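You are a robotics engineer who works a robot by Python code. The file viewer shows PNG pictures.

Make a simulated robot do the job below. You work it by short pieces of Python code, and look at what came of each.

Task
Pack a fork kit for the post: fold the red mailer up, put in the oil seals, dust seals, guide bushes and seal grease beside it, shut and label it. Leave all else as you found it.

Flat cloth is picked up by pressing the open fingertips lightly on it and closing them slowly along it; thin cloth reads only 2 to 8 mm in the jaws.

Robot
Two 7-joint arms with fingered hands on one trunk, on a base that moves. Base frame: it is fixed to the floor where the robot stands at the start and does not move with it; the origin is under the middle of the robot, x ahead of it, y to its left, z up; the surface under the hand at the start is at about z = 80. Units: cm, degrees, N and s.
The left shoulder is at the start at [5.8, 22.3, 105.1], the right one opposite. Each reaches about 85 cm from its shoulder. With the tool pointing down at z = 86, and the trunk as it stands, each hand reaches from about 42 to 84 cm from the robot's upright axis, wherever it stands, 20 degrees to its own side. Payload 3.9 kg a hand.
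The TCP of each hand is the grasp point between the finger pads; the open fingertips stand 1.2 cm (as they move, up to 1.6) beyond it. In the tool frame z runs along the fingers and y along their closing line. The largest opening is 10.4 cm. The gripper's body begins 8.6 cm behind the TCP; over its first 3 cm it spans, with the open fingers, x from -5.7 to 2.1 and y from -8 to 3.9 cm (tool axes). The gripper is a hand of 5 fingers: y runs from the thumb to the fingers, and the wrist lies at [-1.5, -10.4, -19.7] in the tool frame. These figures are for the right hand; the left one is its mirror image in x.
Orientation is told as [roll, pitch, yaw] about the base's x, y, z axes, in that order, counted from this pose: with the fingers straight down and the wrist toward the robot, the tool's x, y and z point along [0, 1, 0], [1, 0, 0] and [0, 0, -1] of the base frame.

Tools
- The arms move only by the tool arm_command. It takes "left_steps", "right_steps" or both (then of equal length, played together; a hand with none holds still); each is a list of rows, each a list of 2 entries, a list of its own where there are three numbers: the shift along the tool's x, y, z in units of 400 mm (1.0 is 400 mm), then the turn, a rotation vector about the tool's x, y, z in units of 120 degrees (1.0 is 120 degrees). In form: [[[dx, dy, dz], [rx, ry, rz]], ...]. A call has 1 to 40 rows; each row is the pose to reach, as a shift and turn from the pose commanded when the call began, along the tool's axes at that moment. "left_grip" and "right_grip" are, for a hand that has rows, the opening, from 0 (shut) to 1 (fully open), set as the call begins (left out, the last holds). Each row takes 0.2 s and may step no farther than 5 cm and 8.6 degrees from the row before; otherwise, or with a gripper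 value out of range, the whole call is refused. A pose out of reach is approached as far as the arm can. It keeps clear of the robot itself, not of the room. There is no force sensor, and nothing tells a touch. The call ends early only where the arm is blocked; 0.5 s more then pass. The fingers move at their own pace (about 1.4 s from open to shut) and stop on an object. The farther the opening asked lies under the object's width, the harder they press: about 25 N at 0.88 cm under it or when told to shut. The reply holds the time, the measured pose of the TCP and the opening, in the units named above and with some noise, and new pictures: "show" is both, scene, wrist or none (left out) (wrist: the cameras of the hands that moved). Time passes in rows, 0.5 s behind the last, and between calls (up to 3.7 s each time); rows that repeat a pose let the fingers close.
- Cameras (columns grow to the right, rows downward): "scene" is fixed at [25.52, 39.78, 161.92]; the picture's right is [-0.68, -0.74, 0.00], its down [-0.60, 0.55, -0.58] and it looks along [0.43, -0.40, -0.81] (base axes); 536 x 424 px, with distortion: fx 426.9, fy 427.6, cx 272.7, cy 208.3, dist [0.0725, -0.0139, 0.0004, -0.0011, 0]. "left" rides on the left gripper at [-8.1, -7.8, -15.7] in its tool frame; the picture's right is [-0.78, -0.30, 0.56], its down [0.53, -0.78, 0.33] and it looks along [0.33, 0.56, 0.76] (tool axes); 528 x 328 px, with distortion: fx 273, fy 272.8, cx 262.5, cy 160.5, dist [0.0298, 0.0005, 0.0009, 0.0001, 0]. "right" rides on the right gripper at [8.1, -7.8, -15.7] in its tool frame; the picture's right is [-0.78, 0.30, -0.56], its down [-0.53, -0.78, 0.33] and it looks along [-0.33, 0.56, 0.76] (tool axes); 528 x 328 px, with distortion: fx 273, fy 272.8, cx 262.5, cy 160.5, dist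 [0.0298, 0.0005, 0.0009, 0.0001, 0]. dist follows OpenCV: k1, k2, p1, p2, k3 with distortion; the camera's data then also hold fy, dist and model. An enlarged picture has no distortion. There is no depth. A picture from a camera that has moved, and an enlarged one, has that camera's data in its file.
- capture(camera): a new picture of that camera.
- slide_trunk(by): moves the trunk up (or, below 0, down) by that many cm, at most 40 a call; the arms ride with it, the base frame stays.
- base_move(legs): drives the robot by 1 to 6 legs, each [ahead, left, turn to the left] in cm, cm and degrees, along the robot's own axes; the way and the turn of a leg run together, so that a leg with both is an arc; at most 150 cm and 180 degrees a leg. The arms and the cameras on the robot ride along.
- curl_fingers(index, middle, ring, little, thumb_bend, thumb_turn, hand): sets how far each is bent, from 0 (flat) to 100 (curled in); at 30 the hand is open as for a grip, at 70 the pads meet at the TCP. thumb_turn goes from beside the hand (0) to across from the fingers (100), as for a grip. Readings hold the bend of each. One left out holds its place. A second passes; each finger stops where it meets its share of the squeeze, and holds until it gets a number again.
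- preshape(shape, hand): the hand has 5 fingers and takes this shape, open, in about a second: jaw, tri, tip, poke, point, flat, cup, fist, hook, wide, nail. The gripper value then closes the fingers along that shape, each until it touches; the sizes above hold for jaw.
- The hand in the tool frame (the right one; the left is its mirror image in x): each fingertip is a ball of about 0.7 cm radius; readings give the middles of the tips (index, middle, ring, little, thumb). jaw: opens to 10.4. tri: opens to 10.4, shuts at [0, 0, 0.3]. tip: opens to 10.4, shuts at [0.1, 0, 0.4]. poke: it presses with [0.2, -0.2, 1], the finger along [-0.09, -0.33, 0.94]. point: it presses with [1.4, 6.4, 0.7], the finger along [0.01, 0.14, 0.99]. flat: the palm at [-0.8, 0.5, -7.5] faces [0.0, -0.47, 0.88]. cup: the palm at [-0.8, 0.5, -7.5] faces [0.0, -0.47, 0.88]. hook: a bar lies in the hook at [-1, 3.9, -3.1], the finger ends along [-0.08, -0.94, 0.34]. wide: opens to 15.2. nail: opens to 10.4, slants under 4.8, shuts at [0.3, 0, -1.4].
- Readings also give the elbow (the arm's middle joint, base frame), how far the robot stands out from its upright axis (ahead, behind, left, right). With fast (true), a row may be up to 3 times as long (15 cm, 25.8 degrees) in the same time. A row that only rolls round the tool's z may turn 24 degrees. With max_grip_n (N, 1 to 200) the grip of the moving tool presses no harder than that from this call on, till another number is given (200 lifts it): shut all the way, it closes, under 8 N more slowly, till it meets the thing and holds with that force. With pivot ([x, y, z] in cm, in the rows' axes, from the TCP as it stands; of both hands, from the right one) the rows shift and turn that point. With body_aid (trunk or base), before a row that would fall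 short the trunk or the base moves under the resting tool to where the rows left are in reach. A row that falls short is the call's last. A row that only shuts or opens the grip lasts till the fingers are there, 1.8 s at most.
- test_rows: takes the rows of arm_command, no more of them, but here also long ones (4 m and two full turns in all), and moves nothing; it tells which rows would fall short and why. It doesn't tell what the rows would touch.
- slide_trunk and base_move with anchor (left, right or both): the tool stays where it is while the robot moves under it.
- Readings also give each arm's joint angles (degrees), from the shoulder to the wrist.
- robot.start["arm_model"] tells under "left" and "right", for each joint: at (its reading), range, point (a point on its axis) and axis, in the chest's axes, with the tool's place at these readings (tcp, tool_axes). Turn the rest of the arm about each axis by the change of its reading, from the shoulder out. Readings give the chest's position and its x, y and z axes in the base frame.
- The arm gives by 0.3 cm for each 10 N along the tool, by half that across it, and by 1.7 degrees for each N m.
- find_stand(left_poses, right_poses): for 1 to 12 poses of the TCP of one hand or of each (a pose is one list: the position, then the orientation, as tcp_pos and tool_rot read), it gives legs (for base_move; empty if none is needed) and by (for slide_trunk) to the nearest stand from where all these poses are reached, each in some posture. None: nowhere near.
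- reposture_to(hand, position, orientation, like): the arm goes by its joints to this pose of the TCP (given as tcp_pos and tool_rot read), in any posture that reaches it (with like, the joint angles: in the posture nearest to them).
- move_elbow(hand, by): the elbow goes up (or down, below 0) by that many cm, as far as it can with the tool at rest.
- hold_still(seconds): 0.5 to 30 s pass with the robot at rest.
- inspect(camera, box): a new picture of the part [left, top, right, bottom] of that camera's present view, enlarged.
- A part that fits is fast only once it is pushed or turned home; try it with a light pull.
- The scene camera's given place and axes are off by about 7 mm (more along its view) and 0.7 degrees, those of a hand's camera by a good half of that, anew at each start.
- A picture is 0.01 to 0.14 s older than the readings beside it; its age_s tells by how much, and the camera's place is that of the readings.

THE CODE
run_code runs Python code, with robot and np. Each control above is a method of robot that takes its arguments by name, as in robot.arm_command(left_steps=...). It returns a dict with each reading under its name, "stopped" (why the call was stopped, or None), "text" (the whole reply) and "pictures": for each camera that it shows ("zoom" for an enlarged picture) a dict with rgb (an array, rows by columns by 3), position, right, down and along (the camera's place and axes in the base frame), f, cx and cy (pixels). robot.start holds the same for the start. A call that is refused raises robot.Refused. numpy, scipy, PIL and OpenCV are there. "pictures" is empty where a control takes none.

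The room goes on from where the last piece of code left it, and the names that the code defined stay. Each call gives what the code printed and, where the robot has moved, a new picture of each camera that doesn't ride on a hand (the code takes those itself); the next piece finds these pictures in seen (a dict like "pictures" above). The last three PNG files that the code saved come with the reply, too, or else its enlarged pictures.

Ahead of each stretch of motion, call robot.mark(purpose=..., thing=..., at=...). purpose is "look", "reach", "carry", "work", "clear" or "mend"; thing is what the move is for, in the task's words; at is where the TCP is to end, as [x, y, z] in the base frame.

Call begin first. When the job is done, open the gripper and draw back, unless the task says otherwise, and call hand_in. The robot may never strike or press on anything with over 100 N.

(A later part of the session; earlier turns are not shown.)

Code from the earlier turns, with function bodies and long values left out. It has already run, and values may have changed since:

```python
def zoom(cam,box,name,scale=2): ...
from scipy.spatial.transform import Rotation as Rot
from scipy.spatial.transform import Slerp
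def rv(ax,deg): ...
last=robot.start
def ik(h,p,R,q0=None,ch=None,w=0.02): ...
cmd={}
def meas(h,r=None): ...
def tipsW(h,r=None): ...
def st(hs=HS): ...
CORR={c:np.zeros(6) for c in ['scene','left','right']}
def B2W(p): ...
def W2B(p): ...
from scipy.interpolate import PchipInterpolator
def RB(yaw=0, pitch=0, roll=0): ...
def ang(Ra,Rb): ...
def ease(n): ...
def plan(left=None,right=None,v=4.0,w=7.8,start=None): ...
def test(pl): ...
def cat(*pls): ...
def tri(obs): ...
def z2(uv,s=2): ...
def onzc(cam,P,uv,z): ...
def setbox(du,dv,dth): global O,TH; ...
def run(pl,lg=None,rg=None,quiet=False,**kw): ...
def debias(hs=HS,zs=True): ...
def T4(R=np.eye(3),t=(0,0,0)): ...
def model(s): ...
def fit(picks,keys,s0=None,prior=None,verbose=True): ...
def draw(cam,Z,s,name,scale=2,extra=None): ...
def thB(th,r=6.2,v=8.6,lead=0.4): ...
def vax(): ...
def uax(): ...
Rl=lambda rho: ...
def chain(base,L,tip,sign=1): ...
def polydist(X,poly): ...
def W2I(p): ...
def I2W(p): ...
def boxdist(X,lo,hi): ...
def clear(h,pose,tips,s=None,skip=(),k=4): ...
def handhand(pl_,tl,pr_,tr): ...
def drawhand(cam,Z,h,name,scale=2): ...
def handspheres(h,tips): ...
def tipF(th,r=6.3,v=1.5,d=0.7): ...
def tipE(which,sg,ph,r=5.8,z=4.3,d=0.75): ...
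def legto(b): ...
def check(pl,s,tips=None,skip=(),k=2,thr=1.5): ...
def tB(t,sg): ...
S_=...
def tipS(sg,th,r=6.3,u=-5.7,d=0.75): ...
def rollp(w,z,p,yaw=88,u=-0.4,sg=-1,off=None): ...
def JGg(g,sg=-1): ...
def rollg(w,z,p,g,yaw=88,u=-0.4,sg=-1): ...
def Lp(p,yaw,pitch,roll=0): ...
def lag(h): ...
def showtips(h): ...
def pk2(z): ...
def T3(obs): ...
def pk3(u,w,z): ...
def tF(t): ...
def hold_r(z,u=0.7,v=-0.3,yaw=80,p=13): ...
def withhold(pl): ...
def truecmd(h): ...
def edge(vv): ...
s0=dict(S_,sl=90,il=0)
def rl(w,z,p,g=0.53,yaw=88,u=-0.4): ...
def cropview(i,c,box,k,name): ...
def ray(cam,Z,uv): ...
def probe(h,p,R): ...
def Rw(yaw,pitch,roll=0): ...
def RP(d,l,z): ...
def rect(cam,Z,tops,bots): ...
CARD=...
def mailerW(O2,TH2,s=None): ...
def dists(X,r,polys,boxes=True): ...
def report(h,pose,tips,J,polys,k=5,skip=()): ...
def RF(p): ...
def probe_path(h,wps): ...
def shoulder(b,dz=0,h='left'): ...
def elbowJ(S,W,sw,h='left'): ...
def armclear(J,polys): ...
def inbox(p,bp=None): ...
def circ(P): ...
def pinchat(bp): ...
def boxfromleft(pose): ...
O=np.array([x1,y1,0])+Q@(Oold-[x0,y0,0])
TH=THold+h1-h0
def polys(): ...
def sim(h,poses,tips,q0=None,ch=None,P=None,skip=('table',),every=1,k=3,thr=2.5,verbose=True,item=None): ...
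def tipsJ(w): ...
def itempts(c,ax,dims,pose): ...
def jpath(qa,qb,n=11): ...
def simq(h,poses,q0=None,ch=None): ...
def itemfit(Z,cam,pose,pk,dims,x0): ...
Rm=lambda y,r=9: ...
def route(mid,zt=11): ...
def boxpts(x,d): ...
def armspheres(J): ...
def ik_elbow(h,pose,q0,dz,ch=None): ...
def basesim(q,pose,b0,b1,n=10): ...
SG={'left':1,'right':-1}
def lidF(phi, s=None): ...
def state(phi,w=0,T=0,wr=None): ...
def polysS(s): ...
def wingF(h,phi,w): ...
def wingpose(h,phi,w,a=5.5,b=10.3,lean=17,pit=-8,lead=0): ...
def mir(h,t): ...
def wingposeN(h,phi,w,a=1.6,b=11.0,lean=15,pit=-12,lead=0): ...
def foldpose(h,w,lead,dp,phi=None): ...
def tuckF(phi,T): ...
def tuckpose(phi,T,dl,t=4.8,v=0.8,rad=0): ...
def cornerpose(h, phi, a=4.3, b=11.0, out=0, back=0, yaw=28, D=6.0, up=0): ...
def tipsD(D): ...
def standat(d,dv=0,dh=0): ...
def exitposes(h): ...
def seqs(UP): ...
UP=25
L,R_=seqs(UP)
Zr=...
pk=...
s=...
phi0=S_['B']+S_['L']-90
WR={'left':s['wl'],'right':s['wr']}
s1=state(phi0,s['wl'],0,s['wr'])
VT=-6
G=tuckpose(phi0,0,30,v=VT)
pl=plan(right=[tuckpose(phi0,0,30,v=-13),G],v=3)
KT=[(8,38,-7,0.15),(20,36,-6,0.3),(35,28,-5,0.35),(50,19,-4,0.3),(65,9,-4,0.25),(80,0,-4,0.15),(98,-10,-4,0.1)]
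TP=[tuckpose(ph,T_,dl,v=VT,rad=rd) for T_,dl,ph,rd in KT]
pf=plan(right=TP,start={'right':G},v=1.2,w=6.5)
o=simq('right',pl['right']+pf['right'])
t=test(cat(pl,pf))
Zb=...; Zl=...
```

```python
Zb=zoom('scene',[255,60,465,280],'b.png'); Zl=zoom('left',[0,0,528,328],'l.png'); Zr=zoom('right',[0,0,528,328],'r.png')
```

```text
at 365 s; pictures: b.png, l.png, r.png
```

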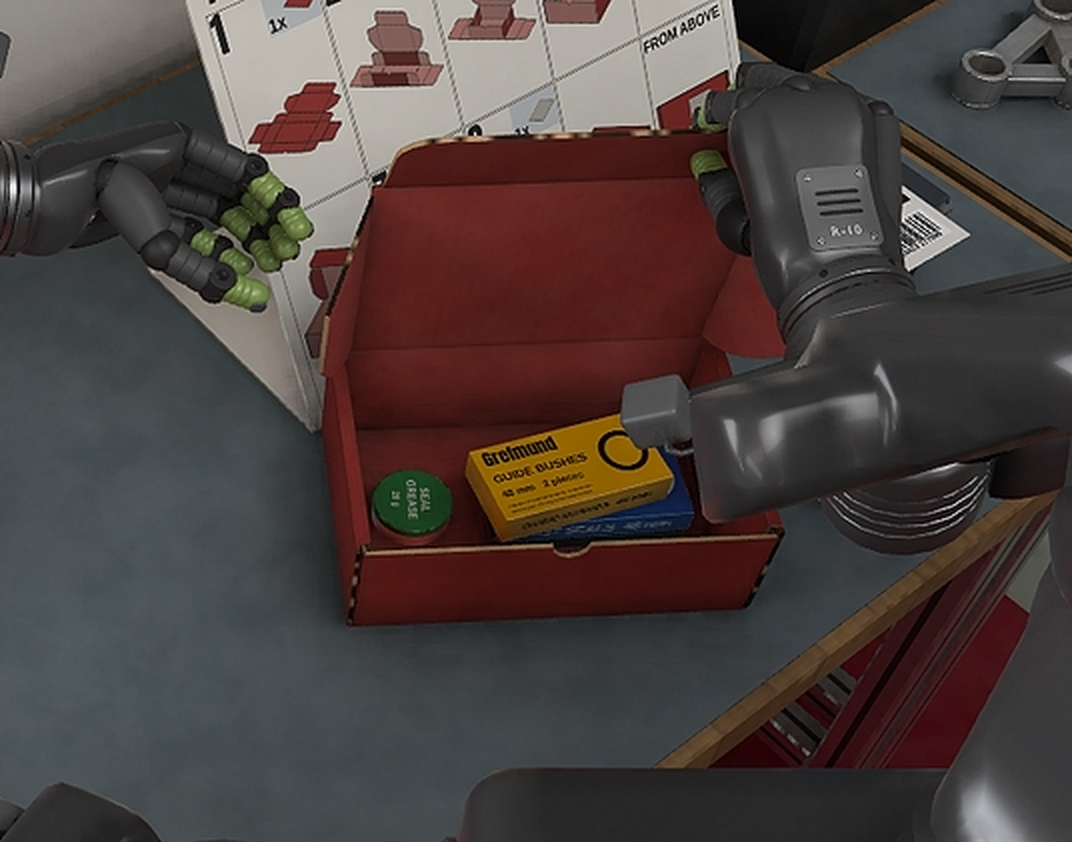

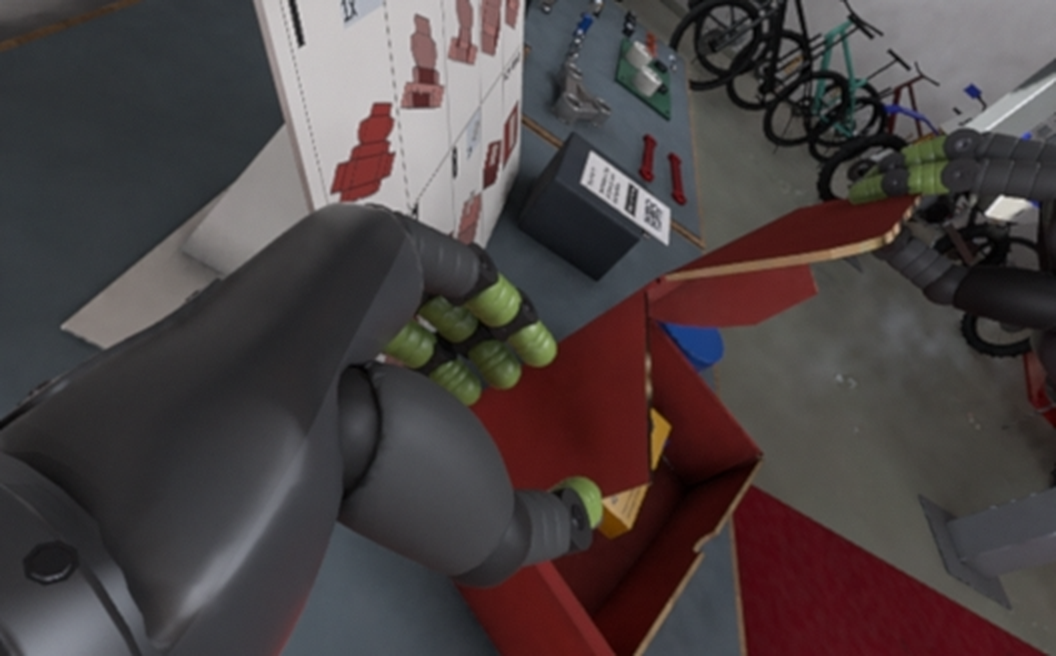

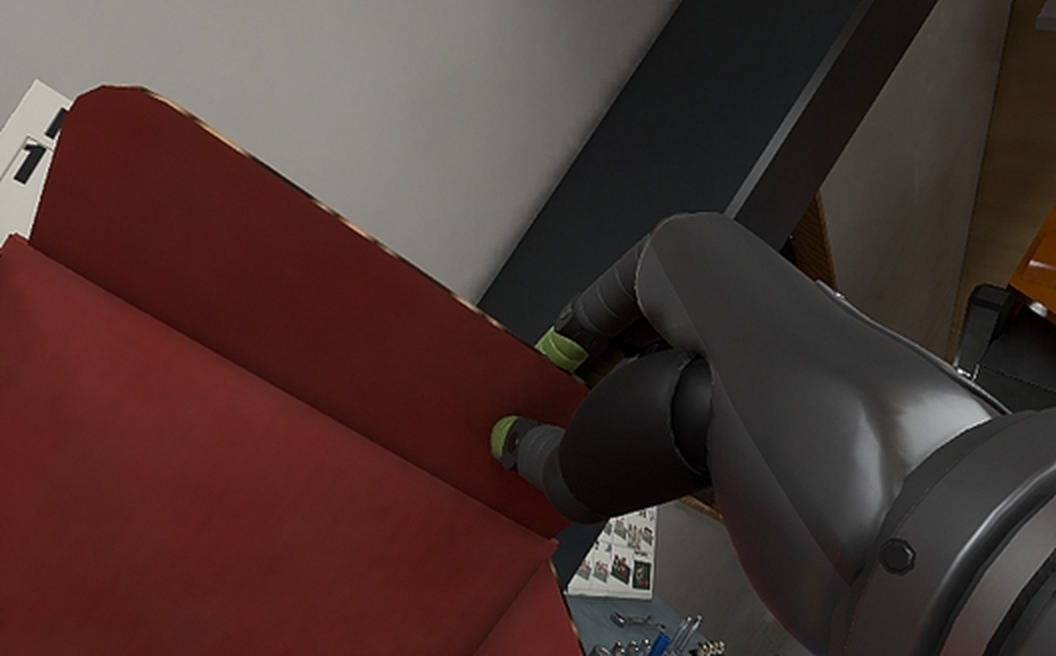

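```python
pk={('F',1):(351,625),('F',0):(746,608),('F',2):(366,551),('F',3):(780,535),('notch',1):(571,555),('wl',6):(326,318),('wl',5):(322,372),('L',2):(373,186),('L',1):(349,350),('L',0):(700,336)}
s=fit([('scene',Zb,pk),('left',Zl,{('wl',6):(649,484),('wr',6):(815,292),('wr',5):(755,323),('F',3):(762,457),('L',2):(647,291),('notch',1):(697,550)}),('right',Zr,{('L',3):(557,542),('L',2):(12,236),('T',3):(72,100),('T',4):(104,85)})],['du','dv','dz','yaw','tilt','roll','L','B','F','wl','wr','T'],state(5,62,45),prior={'B':0.3,'F':0.3,'dz':0.3,'tilt':0.02,'roll':0.02})
s2=dict(s); draw('scene',Zb,s,'b2.png'); draw('left',Zl,s,'l2.png')
M=model(s); print('corners',M['base'],'phi',s['B']+s['L']-90)
print('card foot corner',onzc('left',Zl,z2((62,327)),80.3),onzc('left',Zl,z2((71,335)),80.3),'front foot',onzc('scene',Zb,z2((308,431)),80.1),onzc('scene',Zb,z2((317,437)),80.1))
```

```text
{'du': 3.92, 'dv': 0.07, 'dz': -0.01, 'yaw': -3.32, 'tilt': 0.2, 'roll': -0.28, 'L': 10.58, 'B': 87.88, 'F': 88.37, 'wl': 65.97, 'wr': 63.21, 'T': 31.76} rms 0.21 max 0.69
corners [[ 44.34 -22.71  80.14]
 [ 59.5   -4.11  80.02]
 [ 71.41 -13.81  80.08]
 [ 56.25 -32.41  80.2 ]] phi 8.46085194799781
card foot corner [ 90.43 -15.22  80.3 ] [ 89.85 -14.97  80.3 ] front foot [ 72.25 -13.    80.1 ] [ 71.49 -13.08  80.1 ]
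at 365 s; pictures: b2.png, l2.png
```

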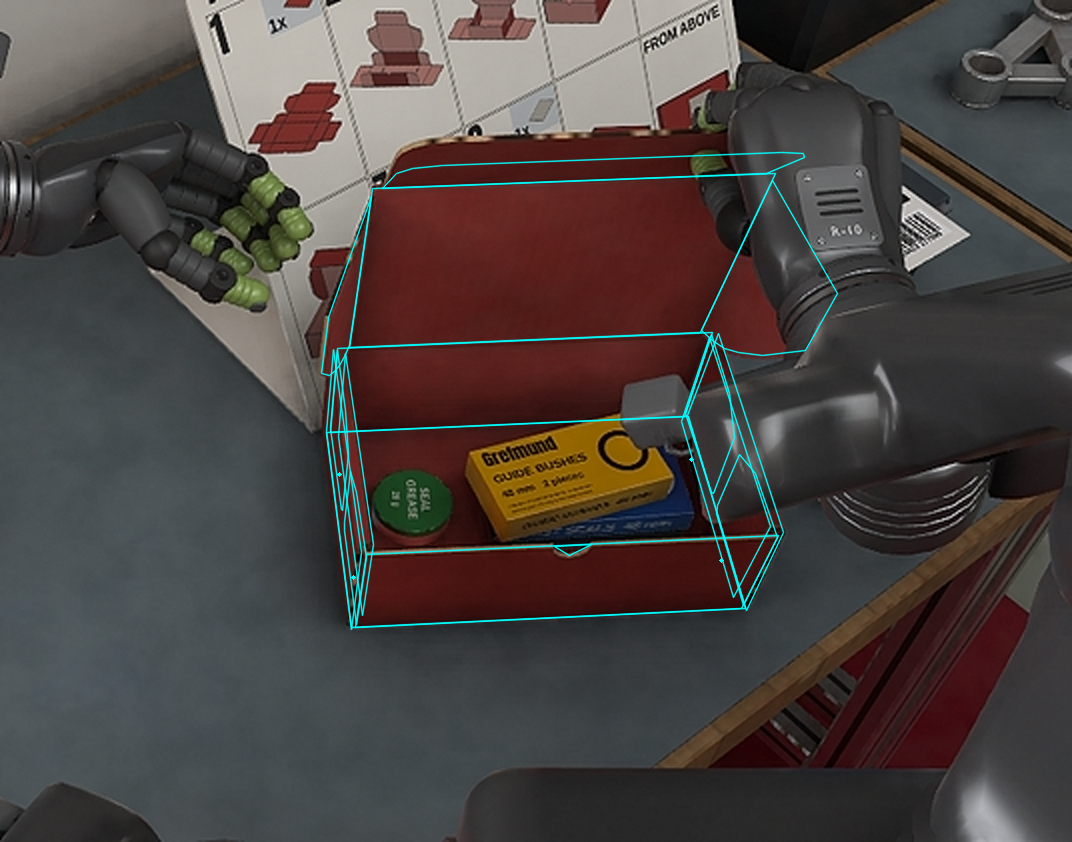

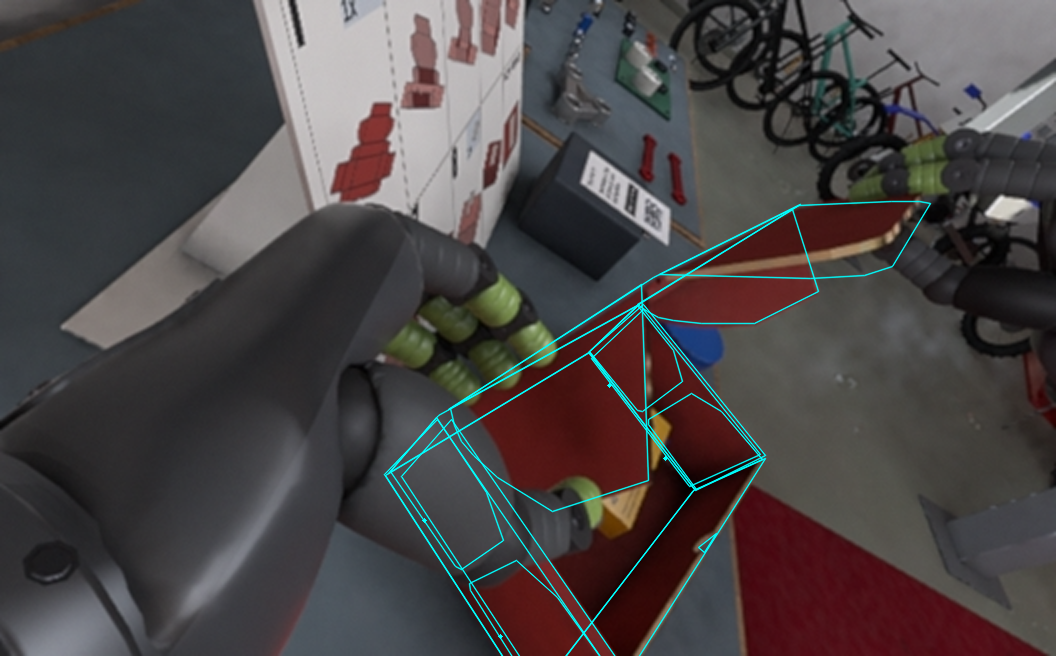

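```python
s=fit([('scene',Zb,pk),('left',Zl,{('wl',6):(649,484),('wr',6):(815,292),('wr',5):(755,323),('F',3):(762,457),('L',2):(647,291),('notch',1):(697,550)}),('right',Zr,{('L',3):(557,542)})],['du','dv','yaw','L','B','F','wl','wr'],state(8,62,22),prior={'B':0.3,'F':0.3})
setbox(s['du'],s['dv'],s['yaw']); S_.update(B=s['B'],F=s['F']); ph1=s['B']+s['L']-90; WR={'left':s['wl'],'right':s['wr']}
for k_ in CARD: CARD[k_]=CARD[k_]+np.array([0.65,-0.1,0])*np.clip((CARD[k_][:,1:2]+55)/42,0,1)
oc,et,en,ev=tuckF(ph1,0); d=meas('right')[0]-oc; print('phi',ph1,'TCP along',d@et,'n',d@en,'v',d@ev,'T',np.degrees(np.arctan2(-d@en,d@et)),'t',np.hypot(d@et,d@en))
print(((tipsW('right')-oc)@np.c_[et,en,ev]).round(2))
draw('scene',Zb,state(ph1,WR['left'],24,WR['right']),'b2.png')
def backpose(h,phi,vf=7.5,b=4.5,n=0.85,yaw=45,up=45,D=8.5):
    o,eb,en,ev=lidF(phi); g=SG[h]; c,s_=np.cos(np.radians(yaw)),np.sin(np.radians(yaw))
    y=en*c-g*ev*s_; z=-en*s_-g*ev*c; R=np.c_[np.cross(y,z),y,z]@rv([0,1,0],g*up)
    return (o+b*eb+n*en+g*vf*ev-R@mir(h,[[-0.6,D/2,0.38]])[0],R)
PS=polysS(state(ph1,WR['left'],24,WR['right']))
for yw,up,b,vf,D in [(45,45,4.5,7.5,8.5),(45,25,6,7.5,8.5),(40,35,5.5,8.5,8.5),(50,35,5.5,8,9.5),(35,45,5,9,9.5)]:
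    po=backpose('left',ph1,vf,b,1.0,yw,up,D); q,e,J=ik('left',*po); o,eb,en,ev=lidF(ph1); T_=tipsD(D)@po[1].T+po[0]-o
    print((yw,up,b,vf,D),round(e,1),J[3].round(0),report('left',po,tipsD(D),J,PS,6),'\n   ',(T_@np.c_[eb,en,ev]).round(1).tolist())
```

```text
{'du': 3.88, 'dv': 0.14, 'yaw': -3.09, 'L': 10.88, 'B': 87.9, 'F': 88.37, 'wl': 65.53, 'wr': 62.62} rms 0.161 max 0.49
box [ 57.88 -18.18  80.  ] -38.95241340252321
phi 8.784254838677711 TCP along 4.472851757557151 n -1.7746914769426567 v -5.7934869586199245 T 21.64167170519899 t 4.812061167879623
[[  4.58  -1.38  -5.51]
 [  4.55  -1.29  -6.87]
 [  4.6   -1.3   -8.47]
 [  5.91  -1.9  -10.1 ]
 [  3.62  -2.19  -5.96]]
(45, 45, 4.5, 7.5, 8.5) 0.0 [ 71.  28. 103.] {'m_wl:thumb3': -0.3, 'm_L:index3': 0.1, 'board:palm': 0.9, 'm_sl:thumb3': 2.8, 'm_B:ring3': 2.9, 'm_il:thumb3': 3.1} 
    [[4.5, 1.0, 7.5], [3.3, 1.9, 8.4], [2.4, 2.9, 9.3], [2.3, 4.3, 10.6], [4.1, -4.7, 13.8]]
(45, 25, 6, 7.5, 8.5) 0.0 [ 71.  26. 100.] {'m_wl:thumb3': -0.5, 'board:palm': -0.2, 'm_L:index3': 0.1, 'm_B:ring3': 3.0, 'm_eBl:little3': 3.9, 'm_sl:little3': 3.9} 
    [[6.0, 1.0, 7.5], [4.5, 1.5, 8.0], [3.2, 2.3, 8.7], [2.3, 3.5, 9.9], [5.5, -4.8, 13.7]]
(40, 35, 5.5, 8.5, 8.5) 0.0 [ 71.  30. 102.] {'m_wl:thumb3': -0.1, 'm_L:index3': 0.1, 'board:palm': 0.9, 'm_B:ring3': 3.0, 'm_sl:ring3': 3.4, 'm_il:ring3': 3.4} 
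    [[5.5, 1.0, 8.5], [4.1, 1.6, 9.2], [3.0, 2.4, 10.1], [2.5, 3.7, 11.6], [5.0, -5.3, 14.3]]
(50, 35, 5.5, 8, 9.5) 0.0 [ 71.  26. 102.] {'board:palm': -0.1, 'm_L:index3': 0.1, 'm_wl:thumb3': 1.2, 'm_B:ring3': 3.2, 'm_il:ring3': 3.8, 'm_eBl:ring3': 4.0} 
    [[5.5, 1.0, 8.0], [4.1, 1.7, 8.6], [3.0, 2.7, 9.4], [2.5, 4.2, 10.6], [5.0, -4.8, 15.5]]
(35, 45, 5, 9, 9.5) 0.0 [ 71.  33. 103.] {'m_L:index3': 0.1, 'm_wl:thumb3': 0.9, 'board:little1': 1.7, 'm_B:ring3': 3.0, 'm_sl:ring3': 3.1, 'm_eBl:ring3': 3.2} 
    [[5.0, 1.0, 9.0], [3.8, 1.7, 10.0], [2.9, 2.5, 11.1], [2.8, 3.7, 12.7], [4.6, -6.5, 14.8]]
at 365 s; pictures: b2.png
```

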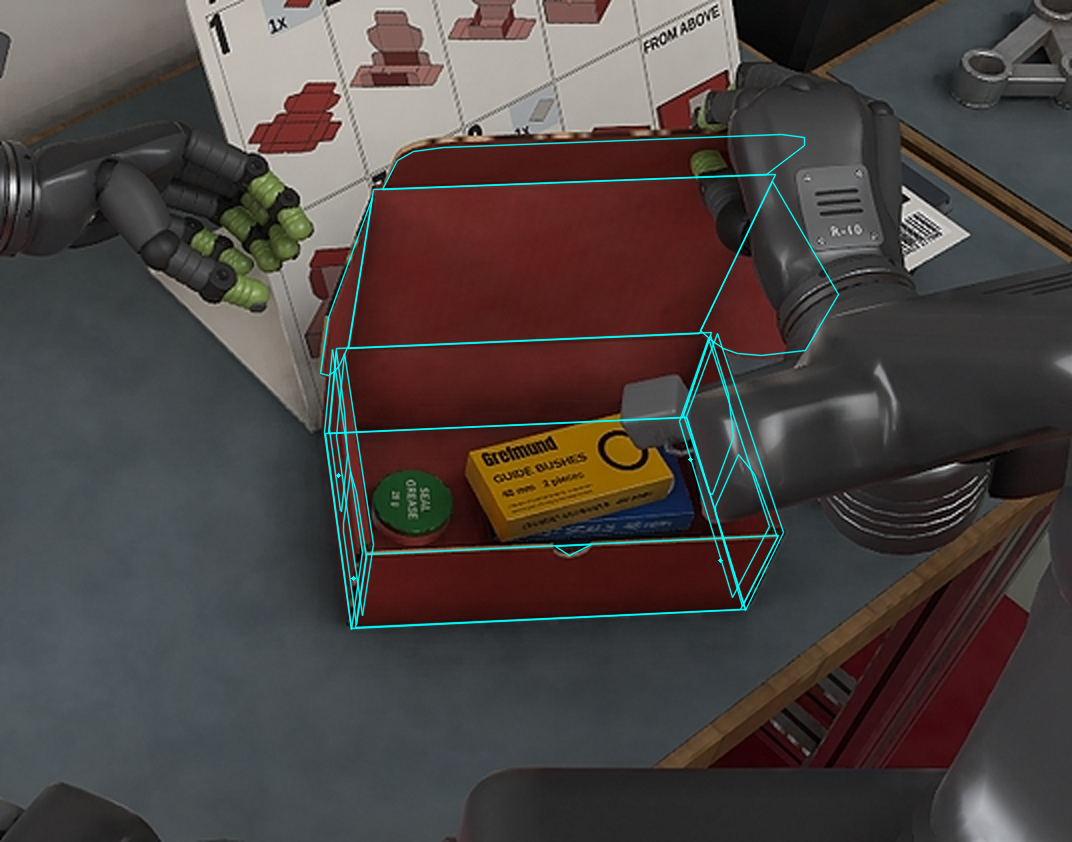

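```python
best=[]
for u in (-4.5,-3.5,-2.5):
  for rol in (10,20,30):
    for z in (5.0,5.8):
        po=(B2W([u,11.72,z]),RB(-90,0,rol)); c=report('left',po,tipsJ(3.6),None,PS,9,('m_sl','m_il','m_eFl','m_eBl','table','m_base')); best.append((min(c.values()),u,rol,z,dict(list(c.items())[:3])))
for b in sorted(best,key=lambda a:-a[0])[:6]: print(b)
print(W2B(cmd['left'][0]))
```

```text
(2.0, -2.5, 30, 5.8, {'m_F:index1': 2.0, 'm_wl:palm': 2.3, 'm_L:little3': 6.2})
(1.5, -3.5, 20, 5.0, {'m_F:index1': 1.5, 'm_wl:palm': 1.6, 'm_B:little3': 6.9})
(1.5, -3.5, 20, 5.8, {'m_wl:palm': 1.5, 'm_F:index1': 1.8, 'm_L:little3': 6.8})
(1.5, -2.5, 30, 5.0, {'m_F:index1': 1.5, 'm_wl:palm': 2.4, 'm_L:little3': 6.3})
(1.1, -3.5, 30, 5.8, {'m_F:index1': 1.1, 'm_wl:palm': 3.2, 'm_L:little3': 7.2})
(0.9, -4.5, 20, 5.8, {'m_F:index1': 0.9, 'm_wl:palm': 2.5, 'm_L:little3': 7.8})
[ 3.98 16.45 19.01]
at 365 s; pictures: none, as the robot has not moved
```

```python
debias(['left'])
GL=(B2W([-3.3,11.72,5.2]),RB(-90,0,22)); SLp=Slerp([0,1],Rot.from_matrix([cmd['left'][1],GL[1]]))
w=[(B2W([-1,19.5,16.5]),SLp(0.3).as_matrix()),(B2W([-4.5,16.5,13]),SLp(0.7).as_matrix()),(B2W([-3.8,12,10.2]),GL[1]),GL]
pl=plan(left=w,v=3); sim('left',pl['left'],last['left_fingertips'],P=PS,skip=('m_base',),thr=2.0)
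print([handhand(po,last['left_fingertips'],cmd['right'],last['right_fingertips']) for po in pl['left'][-3:]]); t=test(pl)
```

```text
debias left [-0.    0.01 -0.03]
0 [71.1 -6.9 98.7] e0.0 [82, 63, -69, 88, 143, -59, 8] elb [ 70.  36. 104.] {}
4 [69.  -2.4 96.2] e0.0 [82, 68, -67, 97, 133, -64, -13] elb [ 69.  39. 104.] {'m_wl:index2': 1.8}
5 [68.2 -2.4 95.5] e0.0 [83, 68, -67, 100, 130, -63, -17] elb [ 69.  39. 105.] {'m_wl:index2': 0.8}
6 [67.2 -2.4 94.8] e0.0 [83, 68, -67, 104, 126, -62, -20] elb [ 69.  39. 105.] {'m_wl:index2': 0.2}
7 [66.2 -2.4 94.2] e0.0 [84, 69, -67, 108, 121, -61, -23] elb [ 69.  39. 105.] {'m_wl:middle1': -0.8}
8 [65.3 -2.5 93.5] e0.0 [84, 69, -68, 112, 116, -60, -25] elb [ 69.  39. 105.] {'m_wl:ring1': -0.8}
9 [64.5 -2.6 92.8] e0.0 [84, 69, -68, 116, 111, -59, -27] elb [ 69.  39. 105.] {'m_wl:little2': -0.5}
10 [63.7 -3.5 92.2] e0.0 [85, 67, -69, 119, 105, -58, -28] elb [ 69.  38. 105.] {'m_wl:little1': -0.5}
11 [63.  -4.9 91.6] e0.0 [86, 65, -70, 122, 98, -58, -29] elb [ 70.  36. 105.] {'m_wl:palm': 0.5}
12 [62.5 -6.1 90.8] e0.0 [86, 62, -72, 124, 91, -57, -30] elb [ 70.  35. 105.] {'m_wl:palm': 1.4}
13 [62.5 -6.7 89.1] e0.0 [84, 61, -73, 125, 85, -56, -31] elb [ 70.  35. 104.] {'m_il:index3': 1.5, 'm_wl:palm': 1.7, 'm_sl:thumb3': 1.9}
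14 [62.6 -6.9 86.6] e0.0 [82, 61, -75, 124, 82, -53, -31] elb [ 70.  35. 103.] {'m_il:middle3': 1.5, 'm_wl:palm': 1.6, 'm_sl:thumb3': 1.7}
15 [62.7 -7.  85.2] e0.0 [80, 61, -76, 124, 81, -51, -32] elb [ 70.  35. 102.] {'m_il:middle3': 1.5, 'm_F:index1': 1.6, 'm_wl:palm': 1.7}
[('flange', 'cam', 13.4), ('wrist', 'cam', 13.8), ('wrist', 'cam', 14.0)]
every row is in reach
left fingertips at the last pose, as now bent (base frame): [[60.5, -8.9, 84.6], [61.7, -9.9, 85.3], [62.7, -10.8, 86.2], [63.4, -11.5, 87.9], [64.4, -4.8, 84.9]]
at 365 s; pictures: scene
```

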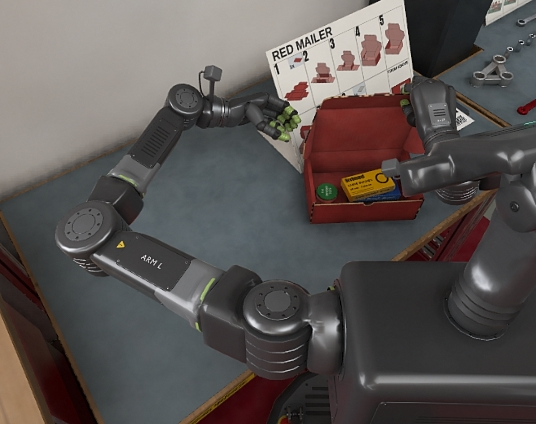

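```python
w=[(B2W([-2.5,19.8,17]),SLp(0.3).as_matrix()),(B2W([-7,17,13.5]),SLp(0.72).as_matrix()),(B2W([-5,12.4,10.8]),GL[1]),(B2W([-3.5,11.75,8]),GL[1]),GL]
pl=plan(left=w,v=3); cl=[min(report('left',po,last['left_fingertips'],None,PS,1).values()) for po in pl['left']]; print(cl); t=test(pl)
if min(cl)>0.9 and 'every row' in t['text']:
    robot.mark(purpose='mend',thing='red mailer',at=[float(x) for x in GL[0]])
    run(pl); run({'left':[cmd['left']]},lg=0); showtips('left')
    ux=B2W([1,0,0])-O
    KT=[(-1,6,30,22),(-2.2,3,42,16),(-3.2,0,55,10),(-3.8,-2,70,3),(-3.8,-2,85,-4),(-3.8,-2,98,-10)]
    off=cmd['right'][0]-tuckpose(ph1,21.6,27,v=-5.8)[0]; print('off',off, ang(cmd['right'][1],tuckpose(ph1,21.6,27)[1]))
    def tp(sh,ph,T_,dl): p,R=tuckpose(ph,T_,dl,v=-5.8,rad=0.15); return (p+sh*ux,R)
    Ls=[(cmd['left'][0]+sh*ux,cmd['left'][1]) for sh,_,_,_ in KT]; Rs=[tp(*k_) for k_ in KT]
    def lock(Ls,Rs,n):
        # both hands through matching waypoints, n rows
        out={}
        for h,W in (('left',Ls),('right',Rs)):
            W=[cmd[h]]+W; c=np.arange(len(W)); P_=PchipInterpolator(c,np.array([x[0] for x in W])); S2_=Slerp(c,Rot.from_matrix([x[1] for x in W]))
            out[h]=[(P_(s_*c[-1]),S2_(min(s_*c[-1],c[-1])).as_matrix()) for s_ in ease(n)]
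        return out
    pl=lock(Ls,Rs,12); test(pl); print(simq('right',pl['right'])[-1][:2],handhand(pl['left'][-1],last['left_fingertips'],pl['right'][-1],last['right_fingertips']))
    Zb=zoom('scene',[255,60,465,280],'b.png')
```

```text
[2.5, 2.6, 2.6, 2.6, 2.0, 1.7, 1.0, 0.6, 0.8, 1.4, 1.5, 1.9, 2.4, 1.9, 1.5, 1.5, 1.5]
every row is in reach
left fingertips at the last pose, as now bent (base frame): [[60.5, -8.9, 84.6], [61.7, -9.9, 85.3], [62.7, -10.8, 86.2], [63.4, -11.5, 87.9], [64.4, -4.8, 84.9]]
at 365 s; pictures: scene
```

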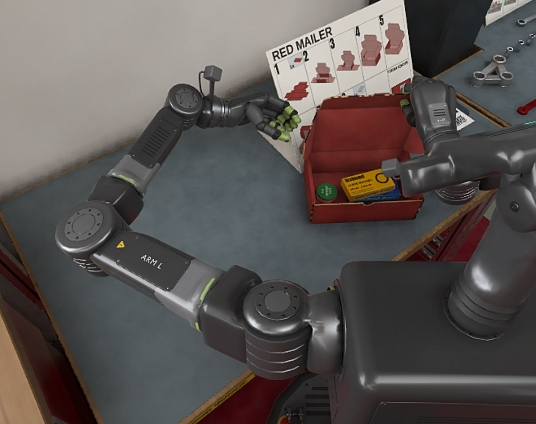

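```python
w=[(B2W([-3,20.5,17]),SLp(0.3).as_matrix()),(B2W([-7.6,17.6,13.5]),SLp(0.72).as_matrix()),(B2W([-5,12.4,10.8]),GL[1]),(B2W([-3.5,11.75,8]),GL[1]),GL]
pl=plan(left=w,v=3); cl=[min(report('left',po,last['left_fingertips'],None,PS,1).values()) for po in pl['left']]; print(cl); t=test(pl)
def lock(Ls,Rs,n):
    # both hands through matching waypoints, n rows
    out={}
    for h,W in (('left',Ls),('right',Rs)):
        W=[cmd[h]]+W; c=np.arange(len(W)); P_=PchipInterpolator(c,np.array([x[0] for x in W])); S2_=Slerp(c,Rot.from_matrix([x[1] for x in W]))
        out[h]=[(P_(min(s_,1)*c[-1]),S2_(min(s_*c[-1],c[-1])).as_matrix()) for s_ in ease(n)]
    return out
if min(cl)>0.9 and 'every row' in t['text']:
    robot.mark(purpose='mend',thing='red mailer',at=[float(x) for x in GL[0]])
    run(pl); run({'left':[cmd['left']]},lg=0); showtips('left')
    ux=B2W([1,0,0])-O
    KT=[(-1,6,30,22),(-2.2,3,42,16),(-3.2,0,55,10),(-3.8,-2,70,3),(-3.8,-2,85,-4),(-3.8,-2,98,-10)]
    off=cmd['right'][0]-tuckpose(ph1,21.6,27,v=-5.8)[0]; print('off',off, ang(cmd['right'][1],tuckpose(ph1,21.6,27)[1]))
    def tp(sh,ph,T_,dl): p,R=tuckpose(ph,T_,dl,v=-5.8,rad=0.15); return (p+sh*ux,R)
    Ls=[(cmd['left'][0]+sh*ux,cmd['left'][1]) for sh,_,_,_ in KT]; Rs=[tp(*k_) for k_ in KT]
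    pl=lock(Ls,Rs,12); test(pl); print(simq('right',pl['right'])[-1][:2],handhand(pl['left'][-1],last['left_fingertips'],pl['right'][-1],last['right_fingertips']))
    Zb=zoom('scene',[255,60,465,280],'b.png')
```

```text
[2.5, 2.8, 3.0, 3.2, 2.8, 2.5, 1.7, 1.5, 1.6, 2.2, 2.2, 2.2, 2.5, 1.9, 1.5, 1.5, 1.5]
every row is in reach
left fingertips at the last pose, as now bent (base frame): [[60.5, -8.9, 84.6], [61.7, -9.9, 85.3], [62.7, -10.8, 86.2], [63.4, -11.5, 87.9], [64.4, -4.8, 84.9]]
left [62.42 -7.02 84.86] [  21.8   -0.1 -129. ] err [-0.26 -0.03 -0.34] open 4.25 q [ 77.  60. -74. 124.  79. -51. -31.]
left [62.25 -7.03 84.98] [  21.9   -0.1 -129.1] err [-0.43 -0.04 -0.22] open 0.55 q [ 77.  60. -74. 124.  79. -51. -31.]
[[-3.99, 10.71, 4.29], [-2.45, 10.48, 5.1], [-1.02, 10.58, 6.04], [-0.05, 10.64, 7.68], [-3.51, 12.97, 4.78]] open 0.55
off [-0.   -0.21 -0.22] 3.1550638155464488
every row is in reach
left fingertips at the last pose, as now bent (base frame): [[58.9, -4.9, 84.5], [59.9, -6.0, 85.3], [61.1, -6.8, 86.3], [61.9, -7.4, 87.9], [60.7, -3.4, 84.9]]
right fingertips at the last pose, as now bent (base frame): [[54.7, -22.4, 102.6], [53.6, -23.8, 102.5], [52.4, -24.8, 102.5], [50.5, -25.2, 102.9], [54.2, -22.8, 101.3]]
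(array([  81.08,   26.35, -105.46,  125.31,  -57.49, -103.01,   92.64]), np.float64(4.317817115051988e-05)) ('palm', 'cam', 6.9)
at 371 s; pictures: scene, b.png
```

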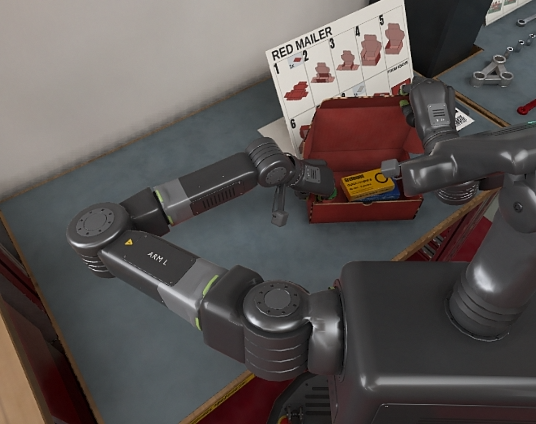

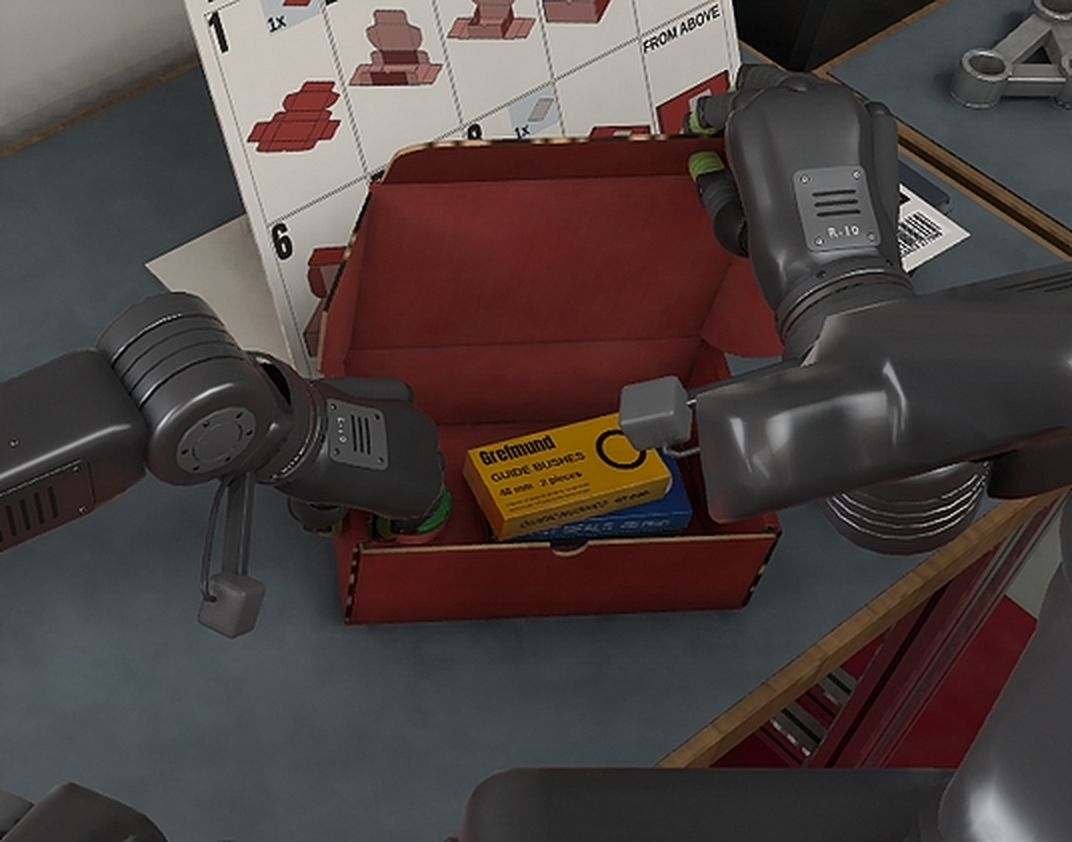

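```python
def tp(sh,ph,T_,dl,rad=0.0): p,R=tuckpose(ph,T_,dl,v=-5.95,rad=rad); return (p+sh*ux,R)
KT=[(-1.2,5.5,28,25,0.1),(-2.5,2,37,23,0),(-3.8,-2,48,20,0)]
Ls=[(cmd['left'][0]+k_[0]*ux,cmd['left'][1]) for k_ in KT]; Rs=[tp(*k_) for k_ in KT]
pl=lock(Ls,Rs,7); t=test(pl)
if 'every row' in t['text']:
    run(pl); O=O-3.8*ux
    Zb=zoom('scene',[255,60,465,280],'b.png'); Zl=zoom('left',[0,0,528,328],'l.png'); Zr=zoom('right',[0,0,528,328],'r.png')
    s3=state(-2,WR['left'],48,WR['right']); draw('scene',Zb,s3,'b.png'); draw('right',Zr,s3,'r.png'); draw('left',Zl,s3,'l.png')
```

```text
every row is in reach
left fingertips at the last pose, as now bent (base frame): [[58.9, -4.9, 84.5], [59.9, -6.0, 85.3], [61.1, -6.8, 86.3], [61.9, -7.4, 87.9], [60.7, -3.4, 84.9]]
right fingertips at the last pose, as now bent (base frame): [[55.7, -23.4, 106.4], [54.6, -24.7, 106.3], [53.4, -25.8, 106.4], [51.7, -26.4, 107.2], [54.8, -23.5, 105.3]]
left [59.59 -4.79 85.3 ] [  21.9   -0.2 -129.3] err [-0.14 -0.19  0.1 ] open 0.3 q [ 76.  64. -74. 132.  75. -52. -26.]
right [ 55.16 -23.35 106.22] [ -0.6 -65.6 -37.6] err [0.07 0.23 0.21] open 0.15 q [ 114.   24. -113.  135.   -7. -107.  109.]
at 373 s; pictures: scene, b.png, r.png, l.png
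```

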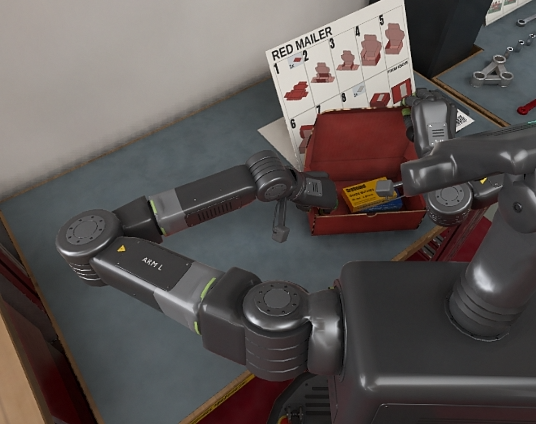

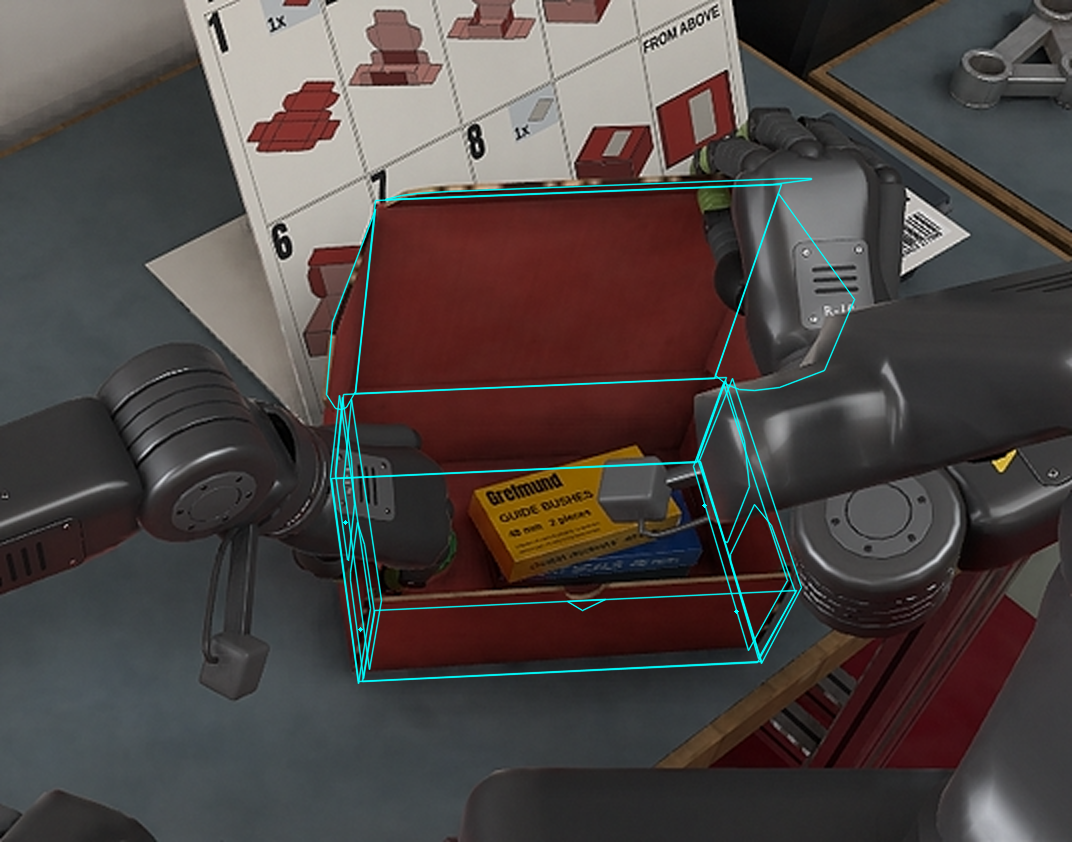

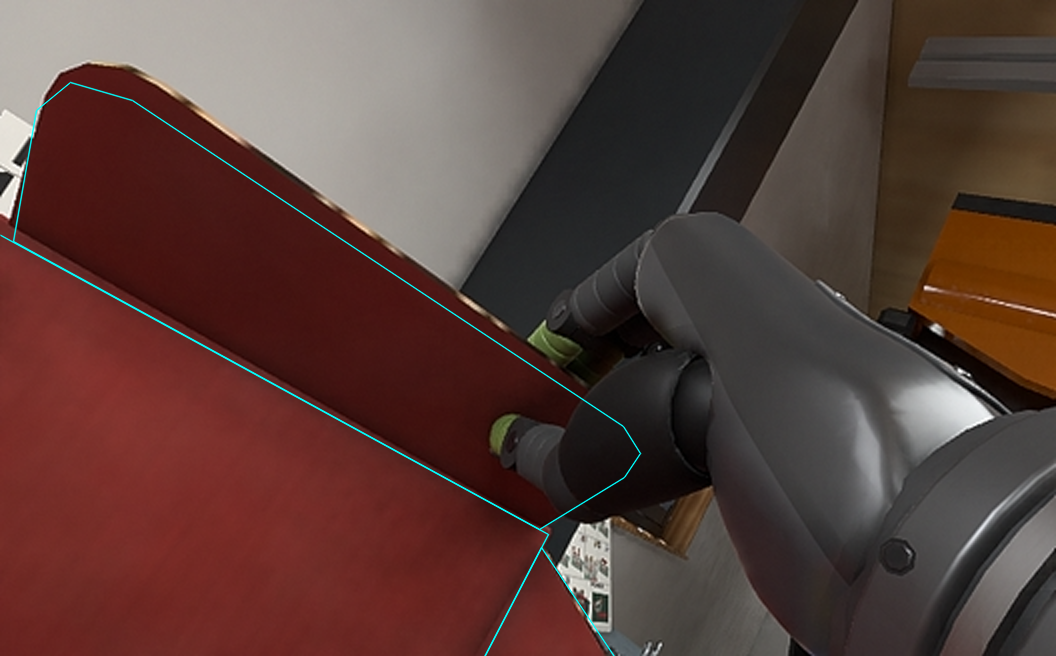

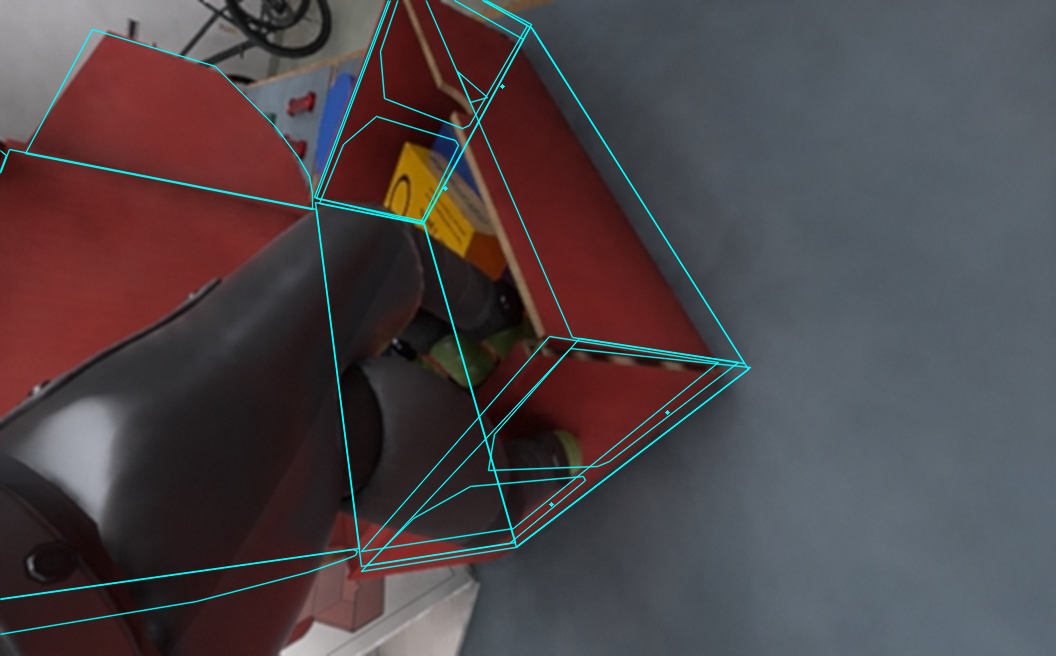

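```python
print(O,TH)
print(st())
```

```text
[ 54.92 -15.79  80.  ] -38.95241340252321
left [59.59 -4.79 85.3 ] [  21.9   -0.2 -129.3] err [-0.14 -0.19  0.1 ] open 0.3 q [ 76.  64. -74. 132.  75. -52. -26.]
right [ 55.16 -23.35 106.22] [ -0.6 -65.6 -37.6] err [0.07 0.23 0.21] open 0.15 q [ 114.   24. -113.  135.   -7. -107.  109.]
None
at 373 s; pictures: none, as the robot has not moved
```

```python
Zs=zoom('scene',[255,60,465,280],'zs.png')
ZL=zoom('left',[0,0,528,328],'zl.png')
ZR=zoom('right',[0,0,528,328],'zr.png')
print(S_)
```

```text
{'du': 0, 'dv': 0, 'dz': 0, 'yaw': 0, 'tilt': 0, 'roll': 0, 'F': np.float64(88.36622327619419), 'B': np.float64(87.90067724852847), 'L': np.float64(-5.397755572981656), 'T': 0, 'eFl': 90, 'eFr': 90, 'eBl': 90, 'eBr': 90, 'wl': 0, 'wr': 0, 'sl': 90, 'sr': 89.6, 'il': 180, 'ir': 180, 'kl': -7, 'kr': -7}
at 373 s; pictures: zs.png, zl.png, zr.png
```

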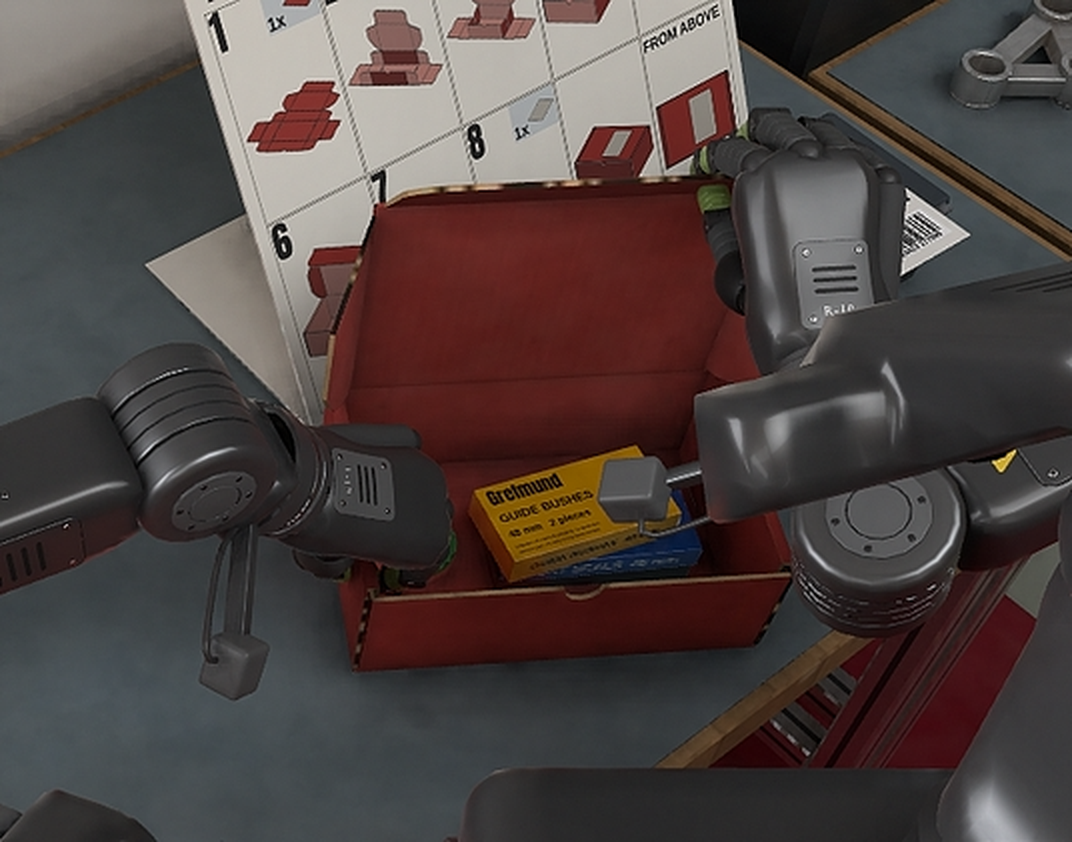

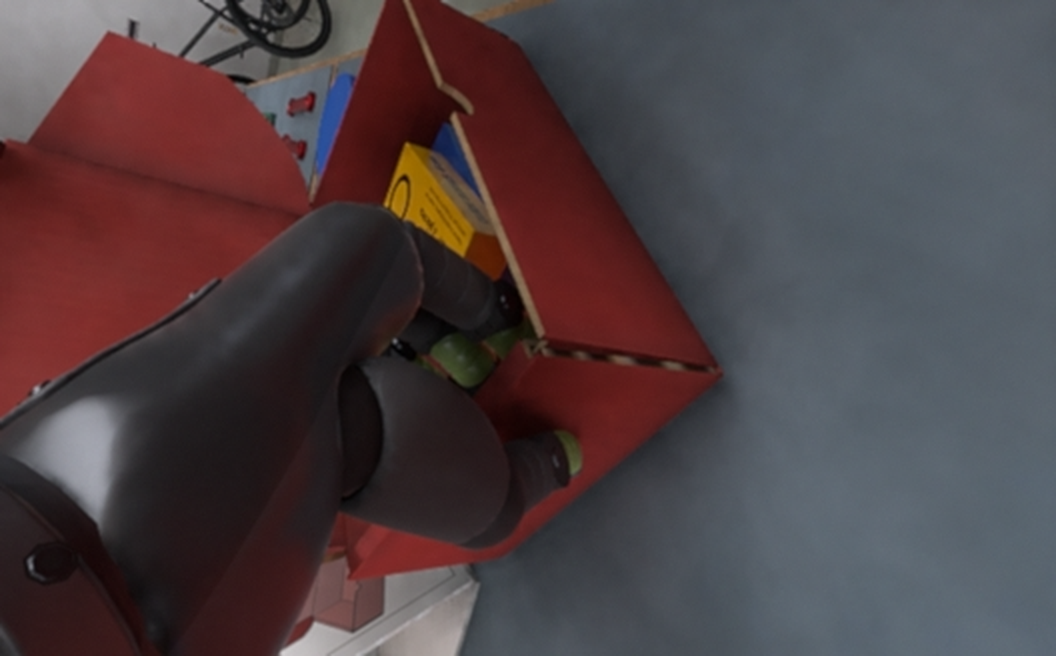

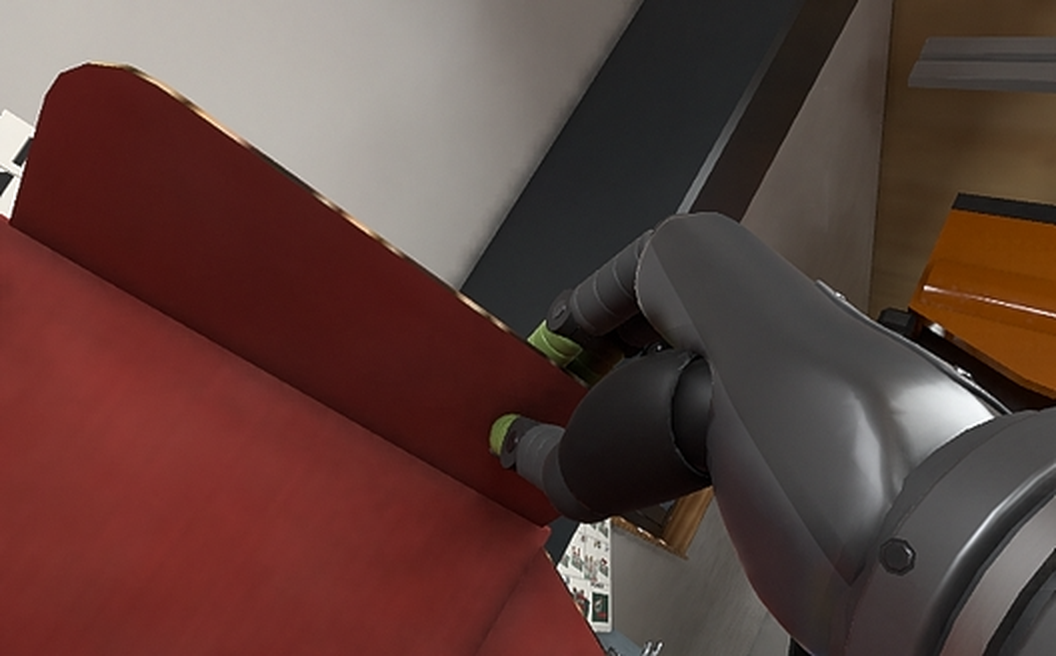

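```python
import inspect
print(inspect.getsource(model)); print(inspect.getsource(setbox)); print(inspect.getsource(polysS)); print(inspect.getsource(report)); print(CORR)
s0=state(-1,65,46,62)
s=fit([('scene',Zs,{('F',1):(358,670),('F',2):(372,597),('F',3):(792,574),('F',0):(757,645),('L',1):(349,387),('L',2):(374,206)}),
       ('left',ZL,{('F',2):(543,337),('F',1):(719,369),('L',3):(28,143),('L',0):(312,212),('wr',6):(108,32)}),
       ('right',ZR,{('L',3):(550,528)})],['du','dv','yaw','tilt','roll','L','B','wr'],s0,prior={'tilt':0.05,'roll':0.05,'B':0.05})
draw('scene',Zs,s,'zs.png'); draw('left',ZL,s,'zl.png'); draw('right',ZR,s,'zr.png')
```

```text
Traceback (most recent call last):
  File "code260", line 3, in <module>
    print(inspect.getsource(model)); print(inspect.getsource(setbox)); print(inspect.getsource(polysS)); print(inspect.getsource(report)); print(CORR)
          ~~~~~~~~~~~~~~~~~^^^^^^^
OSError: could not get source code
at 373 s; pictures: none, as the robot has not moved
```

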